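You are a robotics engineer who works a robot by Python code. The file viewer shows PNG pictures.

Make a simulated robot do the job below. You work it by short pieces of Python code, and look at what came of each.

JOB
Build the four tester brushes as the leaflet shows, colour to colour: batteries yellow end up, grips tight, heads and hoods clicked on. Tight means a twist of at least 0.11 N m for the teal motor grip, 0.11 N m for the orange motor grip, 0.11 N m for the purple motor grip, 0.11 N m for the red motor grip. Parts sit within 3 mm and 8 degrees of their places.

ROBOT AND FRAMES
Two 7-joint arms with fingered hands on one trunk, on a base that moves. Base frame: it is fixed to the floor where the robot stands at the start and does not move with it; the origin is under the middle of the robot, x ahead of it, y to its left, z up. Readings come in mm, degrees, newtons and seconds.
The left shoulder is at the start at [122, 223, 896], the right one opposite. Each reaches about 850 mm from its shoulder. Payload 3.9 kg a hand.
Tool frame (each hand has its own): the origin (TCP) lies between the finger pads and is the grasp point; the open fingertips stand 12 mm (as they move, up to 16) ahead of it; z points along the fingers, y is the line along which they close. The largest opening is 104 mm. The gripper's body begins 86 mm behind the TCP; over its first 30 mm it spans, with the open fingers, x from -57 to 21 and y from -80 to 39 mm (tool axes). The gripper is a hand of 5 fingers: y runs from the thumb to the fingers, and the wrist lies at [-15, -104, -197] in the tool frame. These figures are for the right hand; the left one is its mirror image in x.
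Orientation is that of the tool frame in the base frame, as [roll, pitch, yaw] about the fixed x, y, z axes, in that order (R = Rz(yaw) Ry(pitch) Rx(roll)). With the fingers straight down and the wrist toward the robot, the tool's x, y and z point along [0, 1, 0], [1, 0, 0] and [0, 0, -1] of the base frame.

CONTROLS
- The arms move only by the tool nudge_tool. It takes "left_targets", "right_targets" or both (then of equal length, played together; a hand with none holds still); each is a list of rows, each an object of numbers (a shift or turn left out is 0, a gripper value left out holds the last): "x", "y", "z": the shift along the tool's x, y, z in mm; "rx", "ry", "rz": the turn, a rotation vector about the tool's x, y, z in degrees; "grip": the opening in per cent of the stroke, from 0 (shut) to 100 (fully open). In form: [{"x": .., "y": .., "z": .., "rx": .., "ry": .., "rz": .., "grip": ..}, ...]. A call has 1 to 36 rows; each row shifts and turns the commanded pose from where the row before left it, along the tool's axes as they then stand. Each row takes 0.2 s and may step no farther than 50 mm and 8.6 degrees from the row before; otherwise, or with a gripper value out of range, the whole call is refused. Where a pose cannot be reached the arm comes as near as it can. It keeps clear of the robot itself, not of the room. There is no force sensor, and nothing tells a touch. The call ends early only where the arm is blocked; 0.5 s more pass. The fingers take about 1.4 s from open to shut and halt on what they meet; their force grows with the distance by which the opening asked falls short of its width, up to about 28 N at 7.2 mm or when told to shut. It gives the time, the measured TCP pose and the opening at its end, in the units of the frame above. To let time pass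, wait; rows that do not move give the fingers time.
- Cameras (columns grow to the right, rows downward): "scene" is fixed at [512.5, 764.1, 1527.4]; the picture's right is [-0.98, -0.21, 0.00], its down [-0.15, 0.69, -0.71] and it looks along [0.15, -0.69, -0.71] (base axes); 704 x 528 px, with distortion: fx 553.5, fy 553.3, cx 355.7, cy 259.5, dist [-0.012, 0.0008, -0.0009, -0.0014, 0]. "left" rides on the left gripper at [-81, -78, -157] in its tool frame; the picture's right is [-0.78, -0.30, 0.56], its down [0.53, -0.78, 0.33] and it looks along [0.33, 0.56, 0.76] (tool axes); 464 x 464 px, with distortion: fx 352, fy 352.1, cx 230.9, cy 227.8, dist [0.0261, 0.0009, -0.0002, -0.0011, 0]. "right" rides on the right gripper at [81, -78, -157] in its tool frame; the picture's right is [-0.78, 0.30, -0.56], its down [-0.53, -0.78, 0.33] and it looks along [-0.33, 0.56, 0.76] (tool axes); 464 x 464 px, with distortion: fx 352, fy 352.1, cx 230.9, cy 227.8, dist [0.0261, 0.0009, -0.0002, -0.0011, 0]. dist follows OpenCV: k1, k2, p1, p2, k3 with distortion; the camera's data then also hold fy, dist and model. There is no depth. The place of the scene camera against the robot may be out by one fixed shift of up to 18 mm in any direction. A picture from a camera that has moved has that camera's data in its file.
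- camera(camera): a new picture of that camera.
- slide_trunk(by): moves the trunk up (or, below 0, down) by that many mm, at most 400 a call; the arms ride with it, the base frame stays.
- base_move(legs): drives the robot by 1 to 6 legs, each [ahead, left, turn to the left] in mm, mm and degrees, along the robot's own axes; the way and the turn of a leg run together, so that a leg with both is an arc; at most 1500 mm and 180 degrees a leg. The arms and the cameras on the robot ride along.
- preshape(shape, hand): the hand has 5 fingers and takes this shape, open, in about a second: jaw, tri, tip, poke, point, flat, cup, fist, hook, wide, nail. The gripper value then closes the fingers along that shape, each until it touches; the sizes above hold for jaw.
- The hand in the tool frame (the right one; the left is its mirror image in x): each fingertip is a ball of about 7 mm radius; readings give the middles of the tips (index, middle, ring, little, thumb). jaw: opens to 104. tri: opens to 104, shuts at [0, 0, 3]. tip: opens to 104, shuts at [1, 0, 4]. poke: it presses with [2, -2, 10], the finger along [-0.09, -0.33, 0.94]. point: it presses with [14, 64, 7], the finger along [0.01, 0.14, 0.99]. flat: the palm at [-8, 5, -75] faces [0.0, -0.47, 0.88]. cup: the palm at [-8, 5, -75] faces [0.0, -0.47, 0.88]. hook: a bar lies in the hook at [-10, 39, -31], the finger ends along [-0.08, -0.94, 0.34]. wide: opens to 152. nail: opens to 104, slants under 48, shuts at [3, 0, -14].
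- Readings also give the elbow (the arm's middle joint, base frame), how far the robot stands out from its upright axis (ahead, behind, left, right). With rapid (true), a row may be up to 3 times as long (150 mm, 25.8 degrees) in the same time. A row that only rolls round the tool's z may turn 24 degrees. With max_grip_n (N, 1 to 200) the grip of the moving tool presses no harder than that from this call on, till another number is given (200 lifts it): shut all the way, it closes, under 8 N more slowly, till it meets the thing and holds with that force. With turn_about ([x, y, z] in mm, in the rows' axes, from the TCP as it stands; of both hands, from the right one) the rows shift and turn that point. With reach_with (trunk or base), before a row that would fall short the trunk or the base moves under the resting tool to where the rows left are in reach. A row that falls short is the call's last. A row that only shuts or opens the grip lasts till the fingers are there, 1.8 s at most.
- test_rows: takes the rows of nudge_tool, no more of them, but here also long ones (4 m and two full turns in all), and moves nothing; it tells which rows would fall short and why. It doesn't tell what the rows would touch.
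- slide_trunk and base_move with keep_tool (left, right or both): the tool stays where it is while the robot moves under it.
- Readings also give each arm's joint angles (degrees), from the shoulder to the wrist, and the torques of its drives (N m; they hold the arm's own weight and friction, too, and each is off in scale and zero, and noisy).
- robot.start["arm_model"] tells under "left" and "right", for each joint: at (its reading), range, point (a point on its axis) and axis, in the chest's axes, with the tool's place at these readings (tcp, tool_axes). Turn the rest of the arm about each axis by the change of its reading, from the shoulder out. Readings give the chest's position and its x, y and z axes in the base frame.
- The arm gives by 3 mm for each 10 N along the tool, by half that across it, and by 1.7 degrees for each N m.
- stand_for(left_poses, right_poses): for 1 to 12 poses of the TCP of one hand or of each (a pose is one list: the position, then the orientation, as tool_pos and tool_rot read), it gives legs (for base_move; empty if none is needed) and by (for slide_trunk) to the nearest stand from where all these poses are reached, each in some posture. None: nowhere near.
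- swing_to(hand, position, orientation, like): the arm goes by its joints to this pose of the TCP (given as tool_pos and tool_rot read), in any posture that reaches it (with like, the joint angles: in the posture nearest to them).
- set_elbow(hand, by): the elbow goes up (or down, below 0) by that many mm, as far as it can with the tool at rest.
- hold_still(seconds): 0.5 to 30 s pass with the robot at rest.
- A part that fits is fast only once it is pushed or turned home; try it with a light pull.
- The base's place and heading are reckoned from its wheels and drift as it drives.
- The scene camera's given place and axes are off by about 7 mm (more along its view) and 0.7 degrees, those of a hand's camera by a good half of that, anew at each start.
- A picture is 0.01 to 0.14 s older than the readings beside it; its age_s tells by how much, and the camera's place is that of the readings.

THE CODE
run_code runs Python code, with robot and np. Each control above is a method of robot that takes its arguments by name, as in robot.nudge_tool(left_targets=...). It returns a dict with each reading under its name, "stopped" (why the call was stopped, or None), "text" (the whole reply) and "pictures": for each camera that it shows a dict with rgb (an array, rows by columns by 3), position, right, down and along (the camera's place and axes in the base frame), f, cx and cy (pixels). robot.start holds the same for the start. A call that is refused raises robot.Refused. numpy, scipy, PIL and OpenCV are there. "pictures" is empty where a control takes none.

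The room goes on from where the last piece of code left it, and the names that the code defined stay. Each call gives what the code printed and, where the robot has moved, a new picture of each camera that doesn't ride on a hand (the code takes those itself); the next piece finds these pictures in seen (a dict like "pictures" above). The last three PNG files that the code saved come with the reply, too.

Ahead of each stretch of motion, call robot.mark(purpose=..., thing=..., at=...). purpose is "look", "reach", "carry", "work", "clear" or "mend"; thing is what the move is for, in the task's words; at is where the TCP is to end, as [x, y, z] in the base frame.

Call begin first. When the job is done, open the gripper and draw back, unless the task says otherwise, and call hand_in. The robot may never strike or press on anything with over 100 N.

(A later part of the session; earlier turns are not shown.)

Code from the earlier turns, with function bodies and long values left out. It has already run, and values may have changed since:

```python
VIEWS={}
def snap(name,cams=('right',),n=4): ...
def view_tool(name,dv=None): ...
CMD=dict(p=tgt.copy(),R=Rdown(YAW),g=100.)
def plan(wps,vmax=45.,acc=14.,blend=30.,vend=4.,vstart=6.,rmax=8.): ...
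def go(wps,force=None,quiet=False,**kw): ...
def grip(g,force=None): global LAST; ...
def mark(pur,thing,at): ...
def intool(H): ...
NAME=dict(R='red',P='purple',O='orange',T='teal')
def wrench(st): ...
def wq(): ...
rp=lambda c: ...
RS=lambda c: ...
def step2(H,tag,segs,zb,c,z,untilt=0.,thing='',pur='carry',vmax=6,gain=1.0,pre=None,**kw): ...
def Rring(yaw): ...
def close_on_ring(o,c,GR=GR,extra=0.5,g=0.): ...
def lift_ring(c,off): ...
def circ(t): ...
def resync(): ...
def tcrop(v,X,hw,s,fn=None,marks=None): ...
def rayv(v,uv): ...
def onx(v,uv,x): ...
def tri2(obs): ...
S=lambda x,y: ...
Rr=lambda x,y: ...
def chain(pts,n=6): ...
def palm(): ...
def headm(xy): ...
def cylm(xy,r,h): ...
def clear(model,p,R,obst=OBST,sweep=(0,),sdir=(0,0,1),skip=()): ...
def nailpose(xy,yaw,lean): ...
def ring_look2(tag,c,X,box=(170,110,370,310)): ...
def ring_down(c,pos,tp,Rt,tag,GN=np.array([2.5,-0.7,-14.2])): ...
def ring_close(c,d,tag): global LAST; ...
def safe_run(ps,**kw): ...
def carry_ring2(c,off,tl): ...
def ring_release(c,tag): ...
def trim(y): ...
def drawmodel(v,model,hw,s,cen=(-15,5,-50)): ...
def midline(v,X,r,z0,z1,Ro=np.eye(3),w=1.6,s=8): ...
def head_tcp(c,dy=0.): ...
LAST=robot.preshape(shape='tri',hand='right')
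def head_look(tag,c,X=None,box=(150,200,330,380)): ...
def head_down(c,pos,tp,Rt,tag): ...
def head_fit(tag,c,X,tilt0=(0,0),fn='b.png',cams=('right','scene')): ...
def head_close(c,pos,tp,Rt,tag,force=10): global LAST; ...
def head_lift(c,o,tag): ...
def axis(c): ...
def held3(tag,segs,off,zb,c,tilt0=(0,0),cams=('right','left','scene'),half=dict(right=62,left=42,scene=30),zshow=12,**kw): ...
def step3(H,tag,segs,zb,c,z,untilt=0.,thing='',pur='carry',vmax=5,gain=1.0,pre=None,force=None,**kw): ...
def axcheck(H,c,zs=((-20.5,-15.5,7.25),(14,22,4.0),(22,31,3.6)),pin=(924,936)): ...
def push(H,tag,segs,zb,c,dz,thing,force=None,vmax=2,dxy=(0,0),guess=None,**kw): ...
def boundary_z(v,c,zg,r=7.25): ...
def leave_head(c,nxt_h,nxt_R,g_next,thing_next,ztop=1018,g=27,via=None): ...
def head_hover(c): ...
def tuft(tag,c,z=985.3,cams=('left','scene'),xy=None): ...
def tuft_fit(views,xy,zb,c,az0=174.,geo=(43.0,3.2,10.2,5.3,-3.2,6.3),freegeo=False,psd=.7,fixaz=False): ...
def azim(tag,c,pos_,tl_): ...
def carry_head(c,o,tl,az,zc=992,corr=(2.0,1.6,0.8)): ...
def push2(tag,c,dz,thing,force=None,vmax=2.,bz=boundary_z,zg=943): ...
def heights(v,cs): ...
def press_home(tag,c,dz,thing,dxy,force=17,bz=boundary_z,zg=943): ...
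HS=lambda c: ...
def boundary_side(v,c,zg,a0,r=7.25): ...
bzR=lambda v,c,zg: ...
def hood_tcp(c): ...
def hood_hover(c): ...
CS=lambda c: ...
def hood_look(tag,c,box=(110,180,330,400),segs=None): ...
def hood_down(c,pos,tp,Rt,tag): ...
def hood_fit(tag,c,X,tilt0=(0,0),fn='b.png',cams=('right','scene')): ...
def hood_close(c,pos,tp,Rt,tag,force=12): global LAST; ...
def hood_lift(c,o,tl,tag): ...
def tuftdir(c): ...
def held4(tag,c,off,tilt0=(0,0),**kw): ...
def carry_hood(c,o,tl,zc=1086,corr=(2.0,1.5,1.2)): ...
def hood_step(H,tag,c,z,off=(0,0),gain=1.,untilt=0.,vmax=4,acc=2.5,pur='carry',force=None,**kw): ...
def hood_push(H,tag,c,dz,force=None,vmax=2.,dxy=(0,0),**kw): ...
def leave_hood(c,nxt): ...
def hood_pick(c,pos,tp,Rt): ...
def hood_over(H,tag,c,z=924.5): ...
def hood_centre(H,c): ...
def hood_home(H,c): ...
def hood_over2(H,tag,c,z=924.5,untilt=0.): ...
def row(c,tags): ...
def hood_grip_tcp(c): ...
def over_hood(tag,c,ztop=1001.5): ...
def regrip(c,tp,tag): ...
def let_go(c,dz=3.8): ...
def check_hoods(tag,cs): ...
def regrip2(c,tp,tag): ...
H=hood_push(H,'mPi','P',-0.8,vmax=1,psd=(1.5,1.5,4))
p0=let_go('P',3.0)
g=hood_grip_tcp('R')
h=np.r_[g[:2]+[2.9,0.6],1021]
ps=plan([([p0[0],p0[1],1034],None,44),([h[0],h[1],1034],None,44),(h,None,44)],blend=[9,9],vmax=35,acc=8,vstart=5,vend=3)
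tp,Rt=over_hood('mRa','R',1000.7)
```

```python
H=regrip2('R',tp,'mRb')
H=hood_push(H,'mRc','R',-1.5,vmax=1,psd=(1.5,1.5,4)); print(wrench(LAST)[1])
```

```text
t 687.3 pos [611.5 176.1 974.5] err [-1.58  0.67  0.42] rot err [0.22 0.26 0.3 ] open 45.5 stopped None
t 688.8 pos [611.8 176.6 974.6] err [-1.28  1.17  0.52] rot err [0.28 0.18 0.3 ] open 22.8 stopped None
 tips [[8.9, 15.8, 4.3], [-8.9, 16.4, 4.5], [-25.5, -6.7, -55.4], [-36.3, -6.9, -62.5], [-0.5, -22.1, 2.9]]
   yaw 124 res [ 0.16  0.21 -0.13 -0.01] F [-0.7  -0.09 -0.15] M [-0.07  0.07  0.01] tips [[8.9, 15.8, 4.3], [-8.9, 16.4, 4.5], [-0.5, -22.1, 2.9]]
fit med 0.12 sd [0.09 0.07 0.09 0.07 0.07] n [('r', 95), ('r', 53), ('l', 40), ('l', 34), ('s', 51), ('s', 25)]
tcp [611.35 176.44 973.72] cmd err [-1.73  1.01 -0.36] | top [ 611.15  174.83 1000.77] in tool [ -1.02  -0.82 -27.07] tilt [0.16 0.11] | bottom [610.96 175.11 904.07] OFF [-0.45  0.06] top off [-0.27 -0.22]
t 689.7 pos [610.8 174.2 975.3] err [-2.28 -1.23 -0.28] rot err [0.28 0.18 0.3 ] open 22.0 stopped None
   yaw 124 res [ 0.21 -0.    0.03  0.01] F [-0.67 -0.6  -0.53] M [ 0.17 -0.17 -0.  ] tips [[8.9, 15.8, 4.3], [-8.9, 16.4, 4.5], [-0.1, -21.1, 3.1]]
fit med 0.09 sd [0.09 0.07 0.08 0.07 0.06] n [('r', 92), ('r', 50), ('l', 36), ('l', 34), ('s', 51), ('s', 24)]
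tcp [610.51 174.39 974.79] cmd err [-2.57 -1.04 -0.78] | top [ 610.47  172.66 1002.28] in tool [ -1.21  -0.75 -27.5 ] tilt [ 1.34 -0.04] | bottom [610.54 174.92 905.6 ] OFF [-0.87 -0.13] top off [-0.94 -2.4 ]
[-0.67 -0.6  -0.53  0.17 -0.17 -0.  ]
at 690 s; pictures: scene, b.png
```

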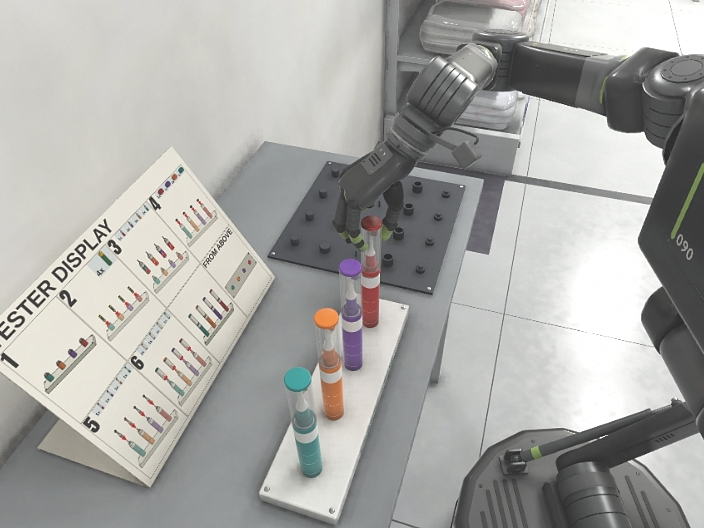

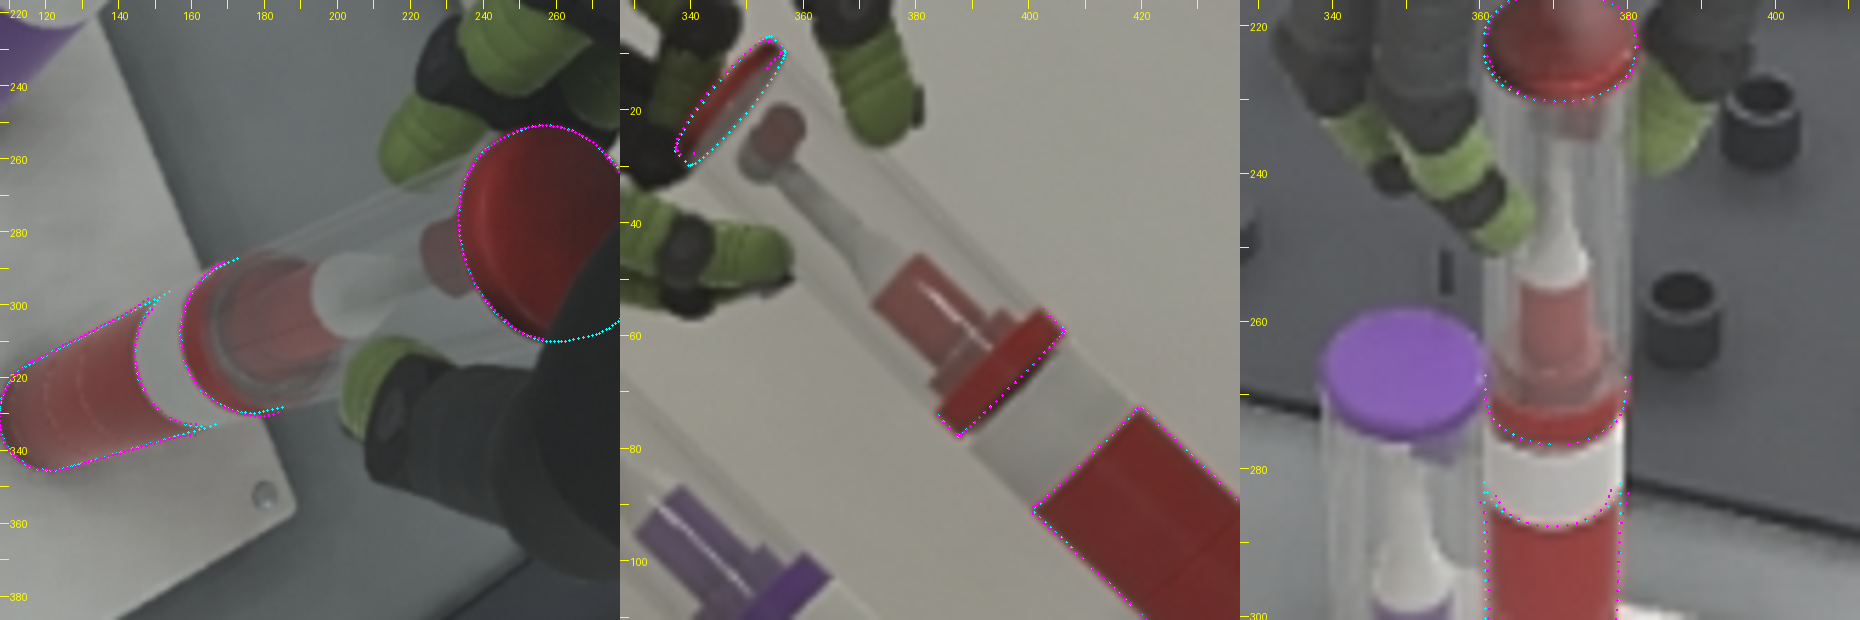

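```python
H=hood_step(H,'mRd','R',912.8,off=(-0.4,0.1),gain=0.6,untilt=0.5,vmax=3,pur='mend',psd=(1.5,1.5,3))
off=H['bot'][:2]-axis('R')-[-0.4,0.1]; print('off step centre',off)
if np.linalg.norm(off)<0.85 or H['bot'][2]<911.8:
    H=hood_step(H,'mRe','R',907.6,off=(-0.4,0.1),gain=0.5,untilt=0.4,vmax=2,pur='mend',psd=(1.5,1.5,3))
```

```text
t 690.6 pos [612.8 177.  981.7] err [-0.59  0.62 -1.07] rot err [0.34 0.35 0.3 ] open 21.5 stopped None
   yaw 124 res [-0.29  0.1  -0.07 -0.03] F [0.81 0.48 1.31] M [-0.24  0.35  0.06] tips [[8.9, 15.8, 4.3], [-8.9, 16.4, 4.5], [-0.1, -21.1, 3.1]]
fit med 0.13 sd [0.09 0.07 0.09 0.07 0.07] n [('r', 91), ('r', 52), ('l', 42), ('l', 34), ('s', 51), ('s', 23)]
tcp [611.68 176.07 980.91] cmd err [-1.7  -0.31 -1.86] | top [ 611.07  174.76 1008.34] in tool [ -0.76  -1.16 -27.43] tilt [ 0.2  -0.13] | bottom [611.3  175.1  911.64] OFF [-0.11  0.05] top off [-0.34 -0.3 ]
off step centre [ 0.29 -0.05]
t 691.5 pos [611.7 175.3 977.9] err [-1.61 -1.2  -0.83] rot err [0.4  0.16 0.3 ] open 21.3 stopped None
   yaw 124 res [-0.17 -0.06  0.07  0.02] F [ 0.8   1.22 -0.92] M [-0.1   0.01 -0.05] tips [[8.9, 15.8, 4.3], [-8.9, 16.4, 4.5], [-0.1, -21.1, 3.1]]
fit med 0.12 sd [0.09 0.07 0.09 0.07 0.06] n [('r', 91), ('r', 47), ('l', 42), ('l', 34), ('s', 51), ('s', 24)]
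tcp [611.87 176.27 977.82] cmd err [-1.44 -0.24 -0.91] | top [ 611.57  174.89 1004.97] in tool [ -1.02  -0.89 -27.15] tilt [0.18 0.03] | bottom [611.52 175.2  908.27] OFF [0.11 0.14] top off [ 0.16 -0.17]
at 692 s; pictures: scene, b.png
```

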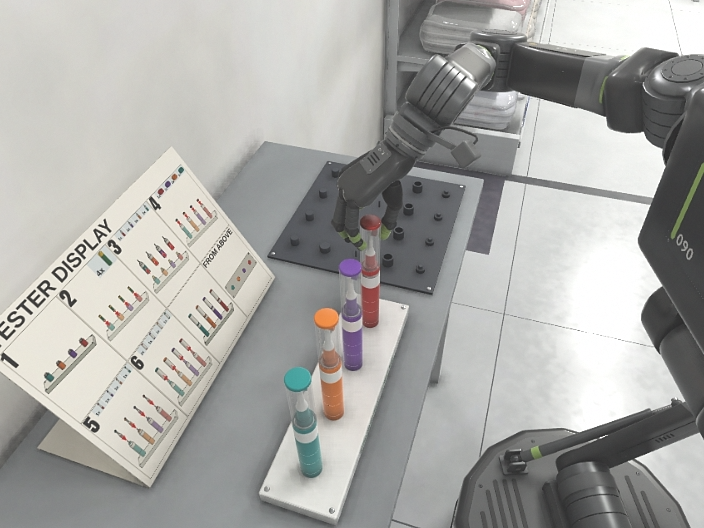

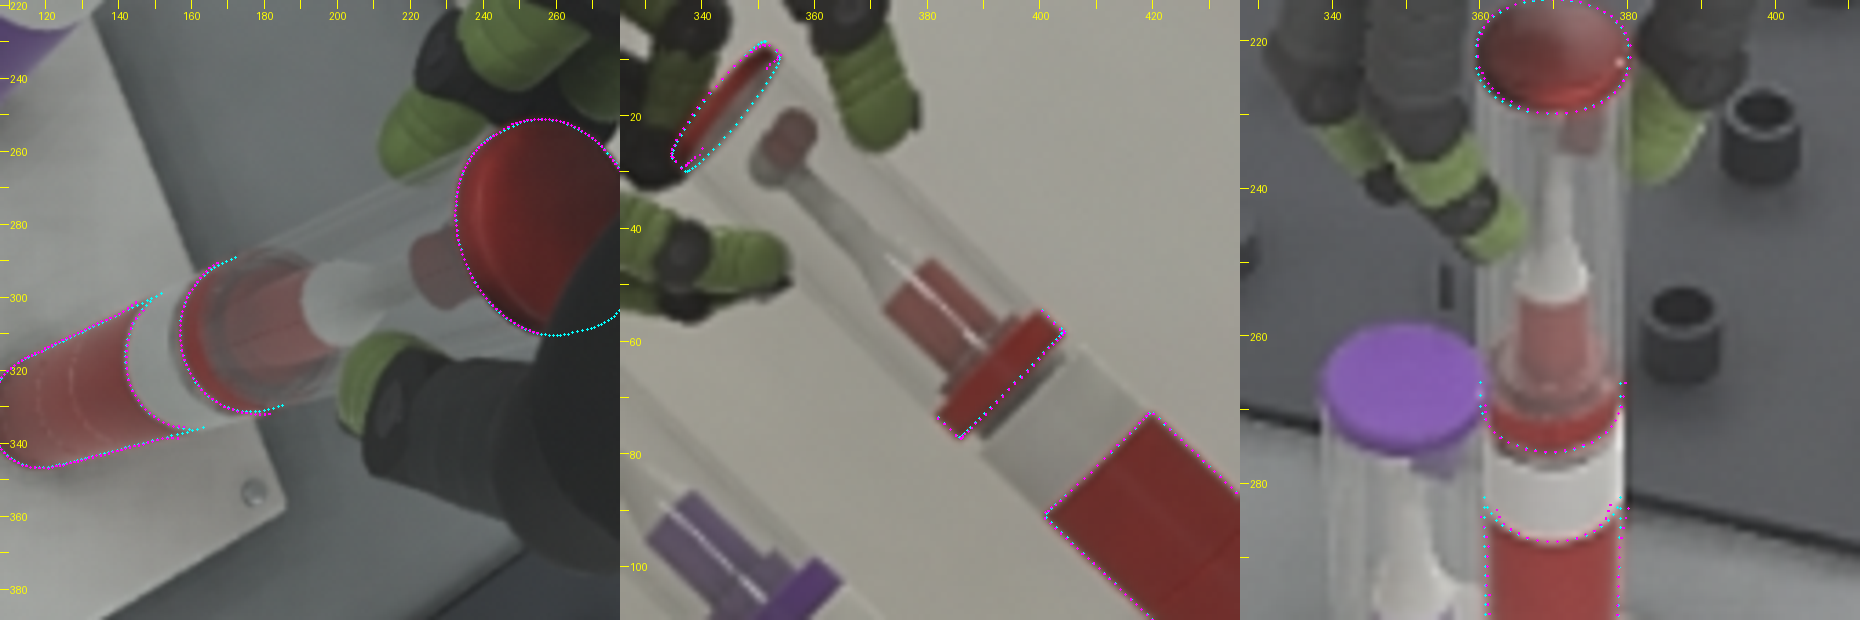

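```python
H=hood_push(H,'mRf','R',H['bot'][2]-893.5,force=18,dxy=(-0.3,0.0),psd=(1.5,1.5,5)); print(CMD['p'])
```

```text
t 693.4 pos [610.4 177.1 971.5] err [-2.61  0.6   7.54] rot err [ 0.65 -0.39  0.2 ] open 20.0 stopped None
   yaw 124 res [-0.79  0.9  -1.08 -0.09] F [  1.06   2.6  -17.65] M [-0.14 -0.11 -0.12] tips [[8.4, 14.4, 3.5], [-8.3, 15.5, 3.6], [-0.3, -19.5, 3.1]]
fit med 0.11 sd [0.09 0.06 0.09 0.07 0.06] n [('r', 85), ('r', 50), ('l', 38), ('l', 34), ('s', 51), ('s', 24)]
tcp [610.92 176.75 971.09] cmd err [-2.09  0.25  7.13] | top [ 611.35  175.25 1000.6 ] in tool [ -1.59  -0.05 -29.51] tilt [-0.09  0.16] | bottom [611.08 175.1  903.9 ] OFF [-0.33  0.05] top off [-0.06  0.2 ]
[613.01 176.5  963.96]
at 693 s; pictures: scene, b.png
```

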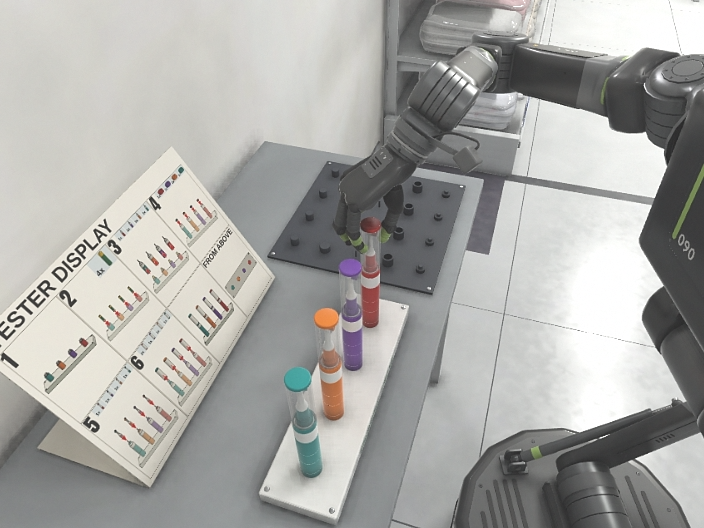

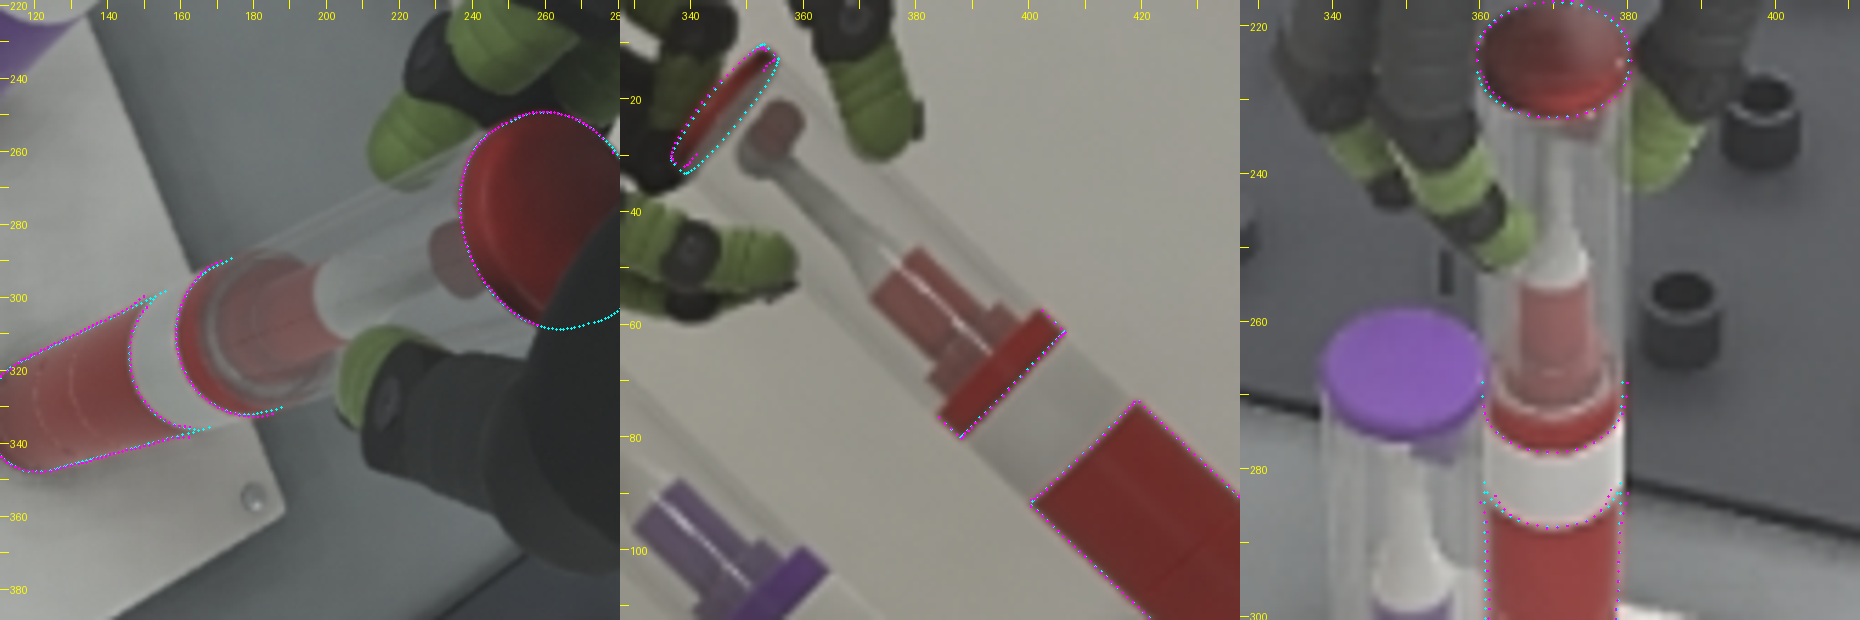

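```python
p=CMD['p']+[0,0,9.6]; mark('work','red hood',p+[0,0,3.6])
go([(p,)],vmax=3,acc=2,vstart=1,vend=1,force=12)
snap('mRg',('right','left','scene')); wq()
H=held4('mRg','R',intool(H),H['tilt'],psd=(1.5,1.5,5))
H=hood_push(H,'mRh','R',-3.6,force=2,vmax=0.9,psd=(1.5,1.5,5)); print(wrench(LAST)[1])
```

```text
t 694.4 pos [610.5 176.9 973.4] err [-2.51  0.4  -0.16] rot err [0.09 0.07 0.3 ] open 19.1 stopped None
   yaw 124 res [-0.01  0.51 -0.17 -0.03] F [-0.05  1.38 -1.71] M [-0.26  0.34  0.06] tips [[8.4, 14.4, 3.5], [-8.6, 16.5, 4.2], [0.1, -20.6, 3.1]]
fit med 0.1 sd [0.09 0.07 0.09 0.07 0.06] n [('r', 89), ('r', 51), ('l', 36), ('l', 34), ('s', 51), ('s', 25)]
tcp [610.93 176.69 972.99] cmd err [-2.08  0.19 -0.57] | top [ 611.29  175.08 1000.71] in tool [ -1.74  -0.53 -27.7 ] tilt [-0.01  0.18] | bottom [610.98 175.07 904.01] OFF [-0.44  0.02] top off [-0.12  0.03]
t 695.9 pos [611.5 176.4 975.3] err [-1.51 -0.1  -1.86] rot err [0.04 0.16 0.3 ] open 19.7 stopped None
   yaw 124 res [ 0.12 -0.21  0.32  0.04] F [0.23 0.66 3.04] M [-0.06  0.01 -0.02] tips [[9.0, 16.2, 3.8], [-8.9, 17.0, 5.3], [0.3, -22.7, 2.7]]
fit med 0.1 sd [0.09 0.07 0.09 0.07 0.06] n [('r', 96), ('r', 49), ('l', 36), ('l', 34), ('s', 51), ('s', 25)]
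tcp [611.57 176.72 974.61] cmd err [-1.44  0.22 -2.55] | top [ 611.39  174.96 1000.72] in tool [ -1.57  -1.14 -26.1 ] tilt [0.05 0.25] | bottom [610.97 175.04 904.02] OFF [-0.44 -0.01] top off [-0.03 -0.09]
[ 0.23  0.66  3.04 -0.06  0.01 -0.02]
at 696 s; pictures: scene, b.png
```

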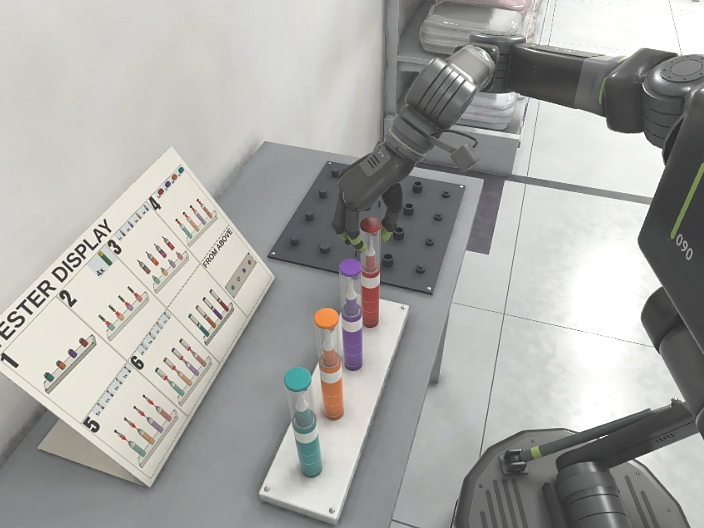

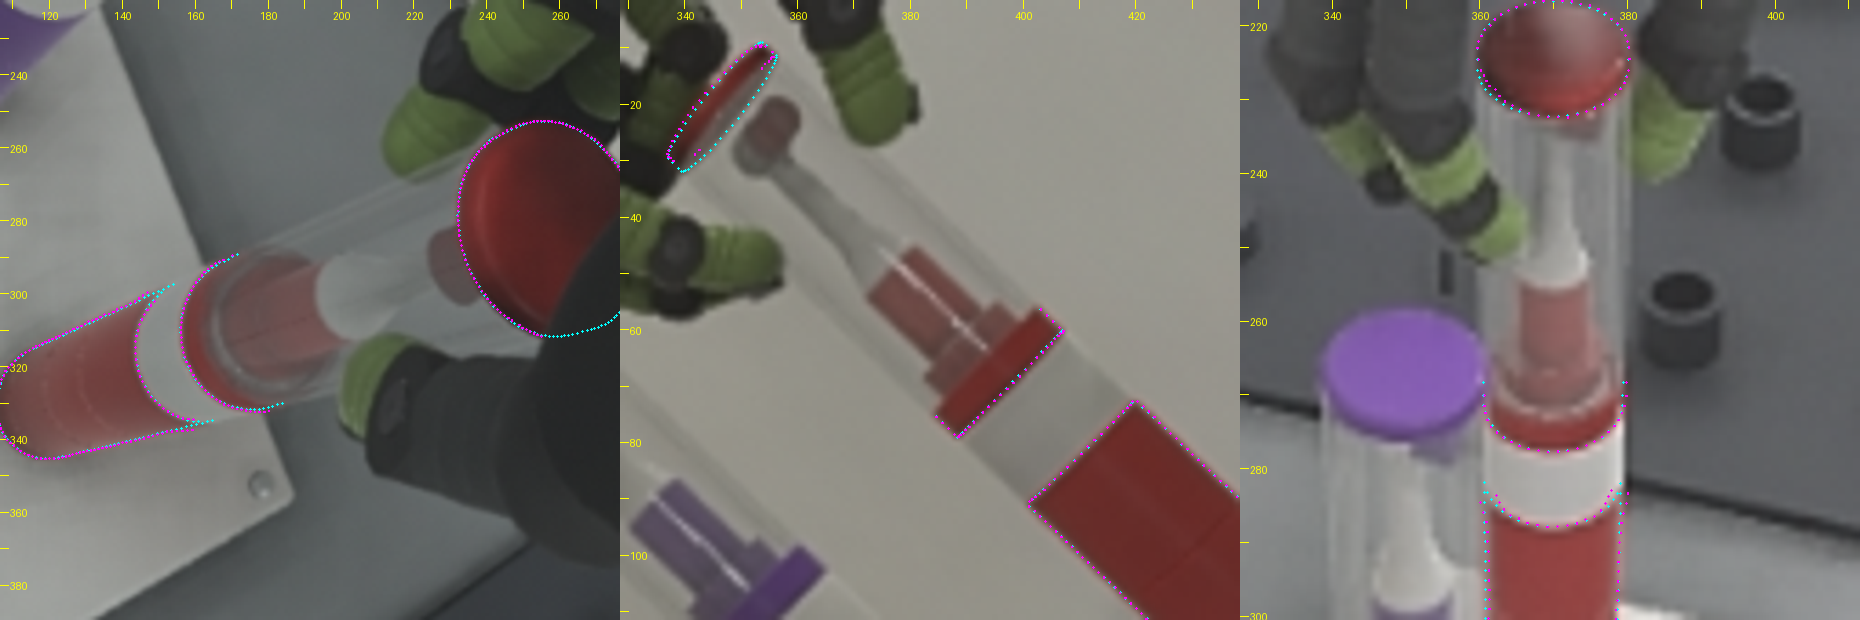

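```python
p0=let_go('R',1.6)
GO=np.array([-0.5,0.6,-28.0])
g=hood_grip_tcp('P'); h=np.r_[g[:2]+[3.0,0.6],1021]; mark('work','purple hood',h)
ps=plan([([p0[0],p0[1],1034],None,44),([h[0],h[1],1034],None,44),(h,None,44)],blend=[9,9],vmax=35,acc=8,vstart=5,vend=3)
safe_run(ps)
tp,Rt=over_hood('nPa','P',1000.7); check_hoods('nPa','TOPR')
```

```text
t 696.5 pos [611.7 175.8 973.8] err [-1.31 -0.7  -1.76] rot err [0.09 0.07 0.3 ] open 20.1 stopped None
t 698.0 pos [611.3 175.5 973.8] err [-1.71 -1.   -1.76] rot err [0.04 0.16 0.3 ] open 46.2 stopped None
 tips [[9.5, 30.4, 3.0], [-8.4, 29.7, 4.0], [-24.7, -6.6, -56.3], [-36.0, -7.7, -62.4], [0.2, -31.7, 3.3]]
t 700.0 pos [ 621.   267.6 1020. ] err [-2.26  2.66 -1.  ] rot err [-0.05  0.1   0.3 ] open 46.4 stopped None
   yaw 124 res [ 0.3  -0.06  0.08  0.03] F [-0.62 -0.5  -0.97] M [ 0.23 -0.25 -0.01] tips [[9.5, 30.4, 3.0], [-8.4, 29.7, 4.0], [0.2, -31.7, 3.3]]
tcp [ 620.99  266.55 1020.16] cmd err [-2.27  1.61 -0.84] cap in tool [-1.73 -1.23 19.48] tilt [ 0.   -0.01 -1.  ]
{'T': 1000.47, 'O': 1000.5, 'P': 1000.75, 'R': 1000.64}
at 700 s; pictures: scene, a.png, b.png
```

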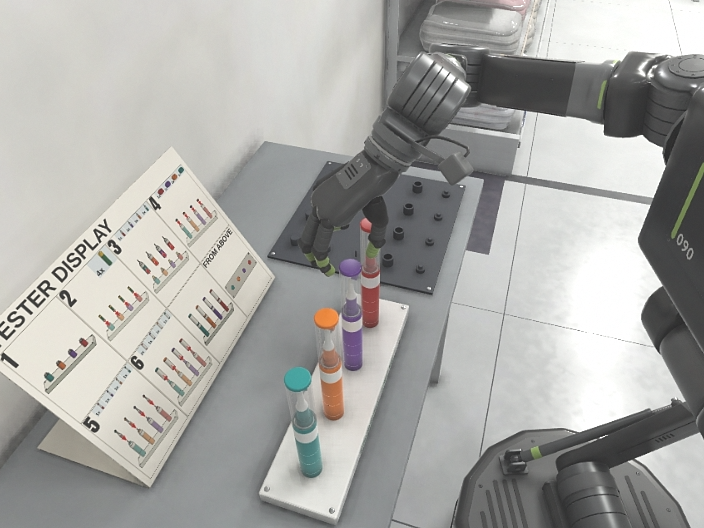

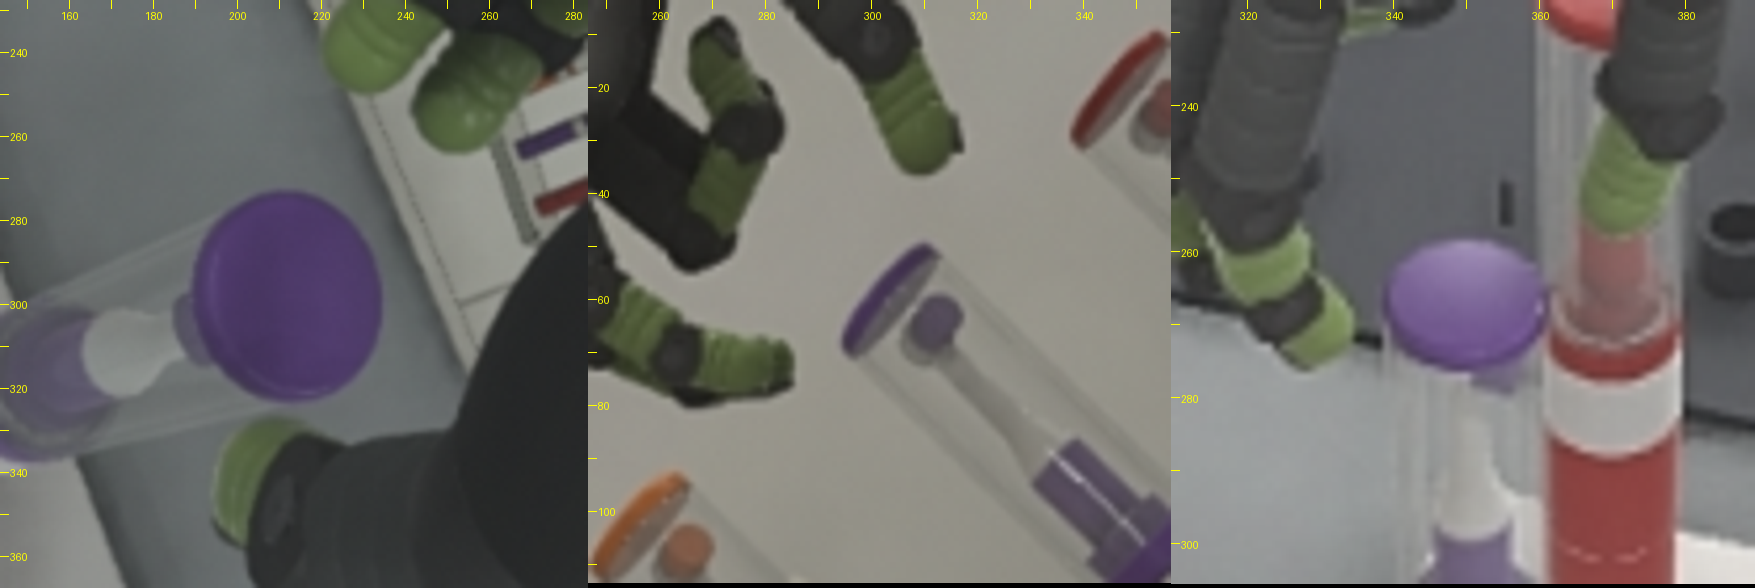

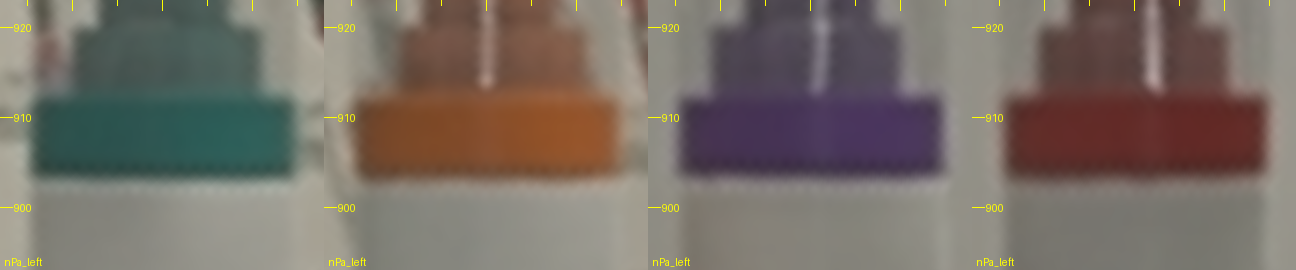

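```python
def weak_grip(c,tp,tag):
    g=hood_grip_tcp(c); p=CMD['p']+(g-tp); mark('work',NAME[c]+' hood',p)
    go([(p,None,37)],vmax=18,acc=6,vstart=5,vend=2.5)
    grip(0,force=2)
    snap(tag,('right','left','scene')); wq()
    tp,Rt=view_tool(tag+'_right')
    return held4(tag,c,Rt.T@(np.r_[axis(c)+[-.2,-.2],1000.8]-tp),(0,0),psd=(1.5,1.5,3))
H=weak_grip('P',tp-[0,0.8,0],'nPb')
```

```text
t 701.4 pos [620.6 264.5 973.2] err [-1.94  0.97 -0.84] rot err [0.04 0.16 0.3 ] open 37.8 stopped None
t 702.7 pos [620.4 264.7 973.3] err [-2.14  1.17 -0.74] rot err [0.04 0.16 0.3 ] open 22.6 stopped None
 tips [[9.4, 17.7, 3.6], [-9.3, 19.0, 3.5], [-24.4, -6.7, -58.3], [-36.1, -7.5, -64.6], [0.5, -20.4, 3.4]]
   yaw 124 res [ 0.51  0.12 -0.05  0.03] F [-1.65 -0.39  0.69] M [-0.   -0.13 -0.08] tips [[9.4, 17.7, 3.6], [-9.3, 19.0, 3.5], [0.5, -20.4, 3.4]]
fit med 0.14 sd [0.09 0.06 0.08 0.07 0.07] n [('r', 65), ('r', 43), ('l', 20), ('l', 32), ('s', 49), ('s', 23)]
tcp [620.36 264.41 972.18] cmd err [-2.17  0.88 -1.86] | top [ 620.73  264.29 1001.  ] in tool [ -0.52   0.25 -28.82] tilt [ 0.16 -0.04] | bottom [620.8  264.56 904.3 ] OFF [-0.44  0.1 ] top off [-0.51 -0.17]
at 703 s; pictures: scene, b.png
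```

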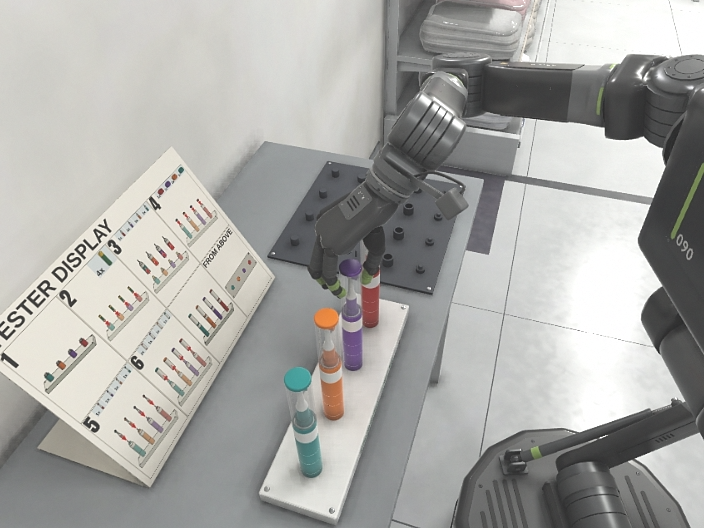

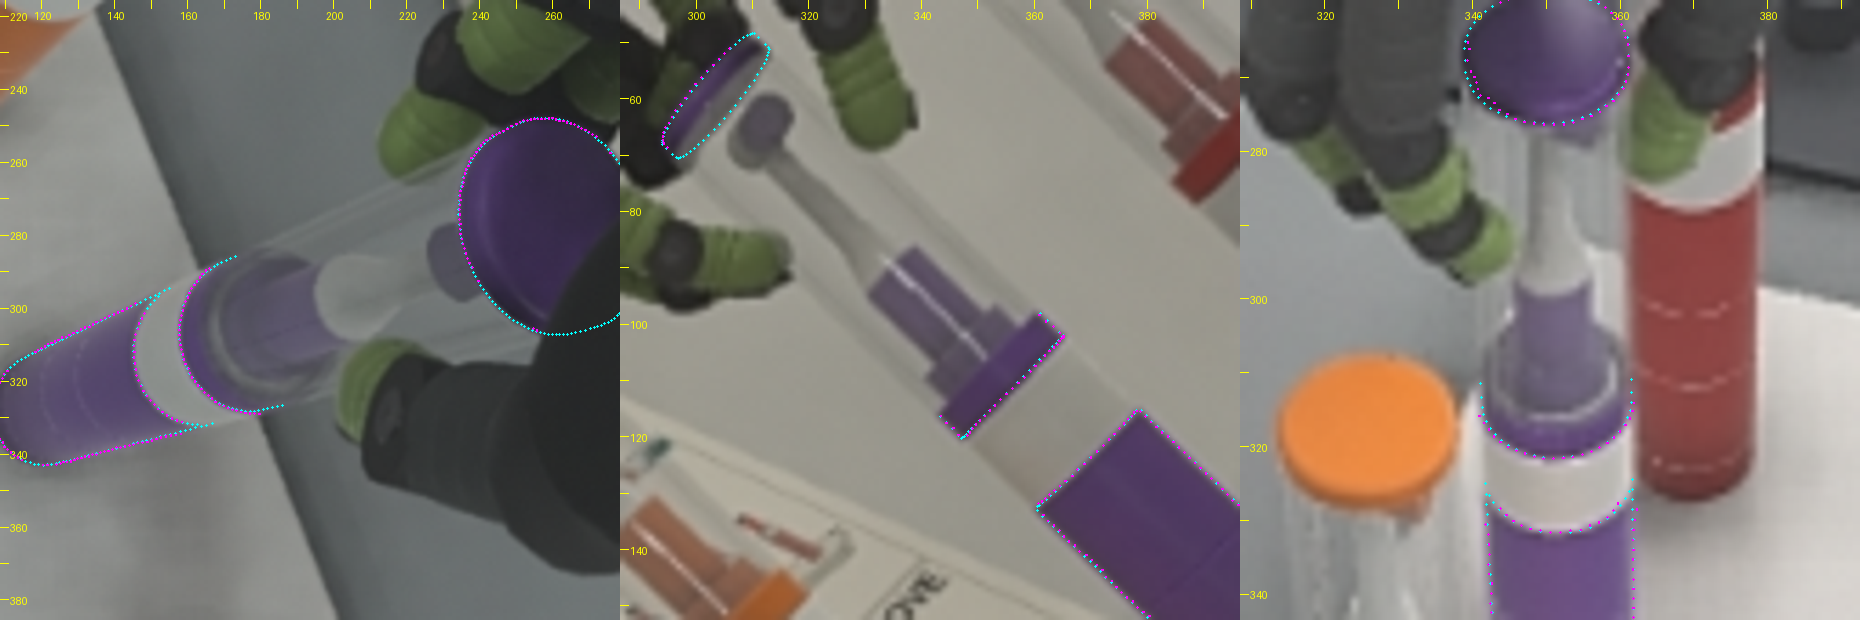

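```python
H=hood_push(H,'nPc','P',-1.8,vmax=0.7,psd=(1.5,1.5,4)); print(wrench(LAST)[1])
```

```text
t 703.7 pos [620.4 264.1 973.8] err [-2.14  0.57 -2.04] rot err [0.04 0.16 0.3 ] open 22.6 stopped None
   yaw 124 res [ 0.53 -0.02  0.08  0.05] F [-1.4  -1.02  2.97] M [ 0.08 -0.06 -0.03] tips [[9.4, 17.7, 3.6], [-9.3, 19.0, 3.5], [0.5, -20.4, 3.4]]
fit med 0.1 sd [0.09 0.06 0.08 0.07 0.07] n [('r', 57), ('r', 45), ('l', 22), ('l', 33), ('s', 46), ('s', 23)]
tcp [620.34 264.43 972.69] cmd err [-2.2   0.9  -3.15] | top [ 620.67  264.36 1000.94] in tool [ -0.45   0.23 -28.25] tilt [ 0.1  -0.09] | bottom [620.82 264.53 904.24] OFF [-0.42  0.07] top off [-0.57 -0.1 ]
[-1.4  -1.02  2.97  0.08 -0.06 -0.03]
at 704 s; pictures: scene, b.png
```

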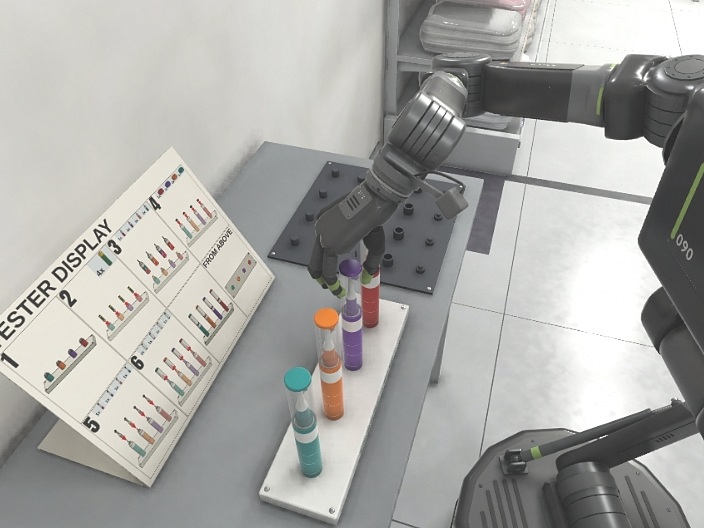

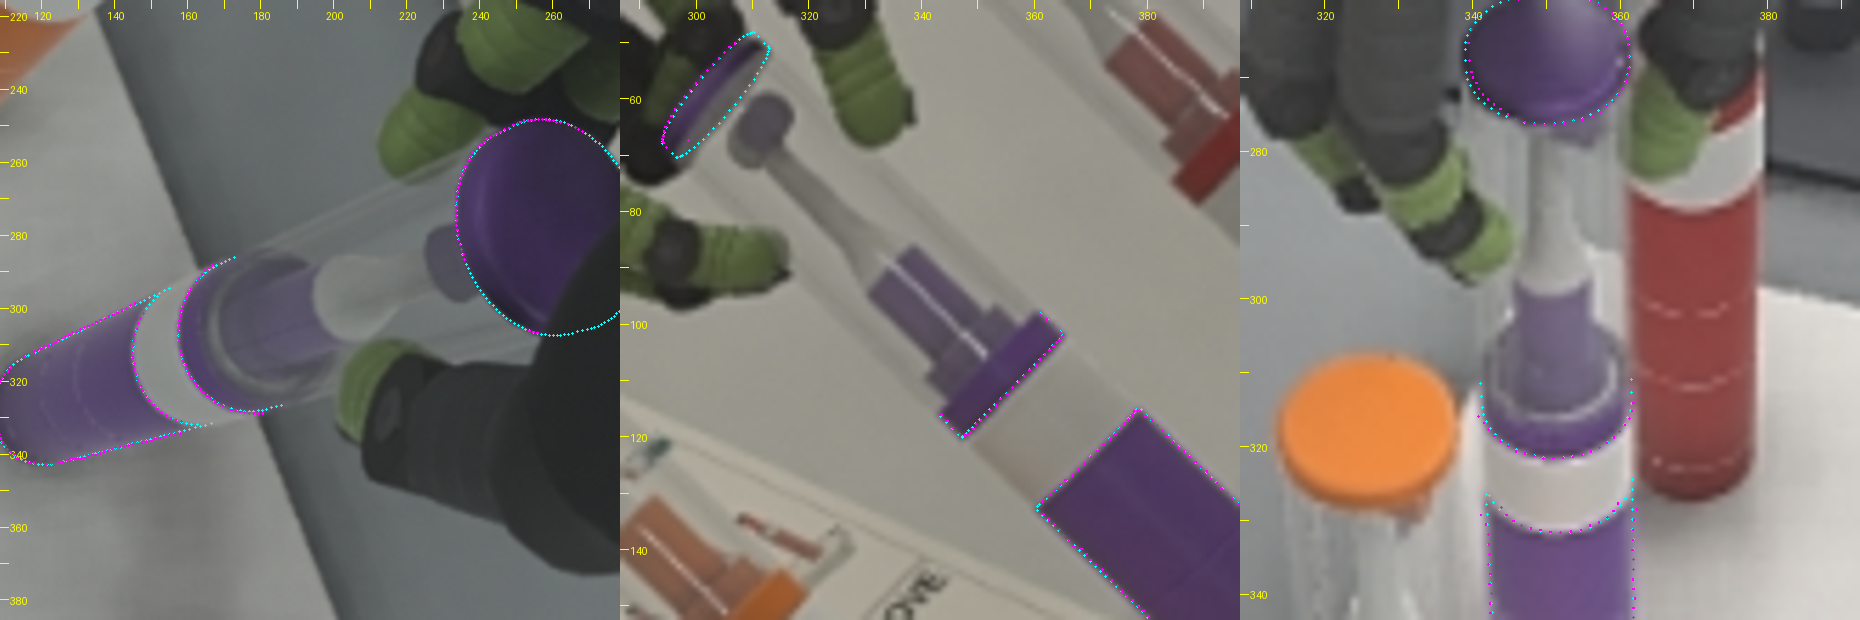

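```python
def next_hood(c,nxt,tag,corr):
    p0=let_go(c,1.8)
    g=hood_grip_tcp(nxt); h=np.r_[g[:2]+corr,1021]; mark('work',NAME[nxt]+' hood',h)
    ps=plan([([p0[0],p0[1],1034],None,44),([h[0],h[1],1034],None,44),(h,None,44)],blend=[9,9],vmax=35,acc=8,vstart=5,vend=3)
    safe_run(ps)
    tp,Rt=over_hood(tag,nxt,1000.7); check_hoods(tag,'TOPR'); return tp,Rt
tp,Rt=next_hood('P','O','nOa',[3.0,-0.6])
assert np.linalg.norm((tp-hood_grip_tcp('O'))[:2])<3.5
H=weak_grip('O',tp,'nOb')
if H['bot'][2]<904.4:
    H=hood_push(H,'nOc','O',-1.8,vmax=0.7,psd=(1.5,1.5,4)); print(wrench(LAST)[1])
```

```text
t 704.2 pos [620.8 264.2 973.6] err [-1.74  0.67 -0.44] rot err [0.04 0.16 0.3 ] open 22.5 stopped None
t 705.6 pos [620.9 264.3 974.1] err [-1.64  0.77  0.06] rot err [0.04 0.16 0.3 ] open 46.3 stopped None
 tips [[9.1, 30.5, 3.5], [-9.4, 30.2, 4.2], [-24.7, -7.2, -56.2], [-36.9, -7.9, -62.2], [0.0, -31.0, 3.2]]
t 708.2 pos [ 629.9  355.3 1019.8] err [-3.25  2.14 -1.2 ] rot err [0.04 0.16 0.3 ] open 46.4 stopped None
   yaw 124 res [ 0.13 -0.04 -0.08  0.03] F [-0.46 -0.89 -0.42] M [ 0.15 -0.13 -0.03] tips [[9.1, 30.5, 3.5], [-9.4, 30.2, 4.2], [0.0, -31.0, 3.2]]
tcp [ 630.15  354.86 1019.76] cmd err [-3.    1.71 -1.24] cap in tool [-1.26 -0.04 19.07] tilt [ 0.01 -0.01 -1.  ]
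{'T': 1000.6, 'O': 1000.58, 'P': 1000.79, 'R': 1000.67}
t 709.7 pos [630.2 351.7 974.2] err [-2.96 -0.35 -0.24] rot err [0.04 0.16 0.3 ] open 39.1 stopped None
t 711.1 pos [630.4 351.6 974.3] err [-2.76 -0.45 -0.14] rot err [0.04 0.16 0.3 ] open 25.1 stopped None
 tips [[8.9, 22.0, 3.8], [-7.5, 18.3, 4.0], [-25.1, -5.7, -58.6], [-35.3, -8.4, -63.6], [0.2, -20.0, 3.2]]
   yaw 124 res [ 0.04  0.1   0.02 -0.  ] F [-0.14  0.12 -0.42] M [0.01 0.03 0.03] tips [[8.9, 22.0, 3.8], [-7.5, 18.3, 4.0], [0.2, -20.0, 3.2]]
fit med 0.11 sd [0.09 0.07 0.09 0.07 0.07] n [('r', 114), ('r', 51), ('l', 40), ('l', 39), ('s', 59), ('s', 30)]
tcp [631.22 351.29 973.88] cmd err [-1.94 -0.77 -0.56] | top [ 631.02  353.83 1000.59] in tool [  2.     1.3  -26.73] tilt [0.09 0.15] | bottom [630.77 353.99 903.89] OFF [-0.36  0.11] top off [-0.11 -0.04]
t 711.9 pos [630.8 351.8 975.6] err [-2.36 -0.25 -0.64] rot err [0.04 0.16 0.3 ] open 24.5 stopped None
   yaw 124 res [ 0.62  0.16  0.22 -0.  ] F [-1.3  -0.24  0.89] M [ 0.15 -0.06  0.09] tips [[8.9, 22.0, 3.8], [-7.5, 18.3, 4.0], [0.2, -20.0, 3.2]]
fit med 0.1 sd [0.09 0.07 0.09 0.07 0.07] n [('r', 112), ('r', 51), ('l', 39), ('l', 39), ('s', 59), ('s', 30)]
tcp [630.95 351.79 974.69] cmd err [-2.2  -0.26 -1.55] | top [ 630.93  354.03 1000.69] in tool [  1.64   1.22 -26.01] tilt [0.   0.12] | bottom [630.73 354.03 903.99] OFF [-0.4   0.15] top off [-0.2   0.15]
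[-1.3  -0.24  0.89  0.15 -0.06  0.09]
at 712 s; pictures: scene, a.png, b.png
```

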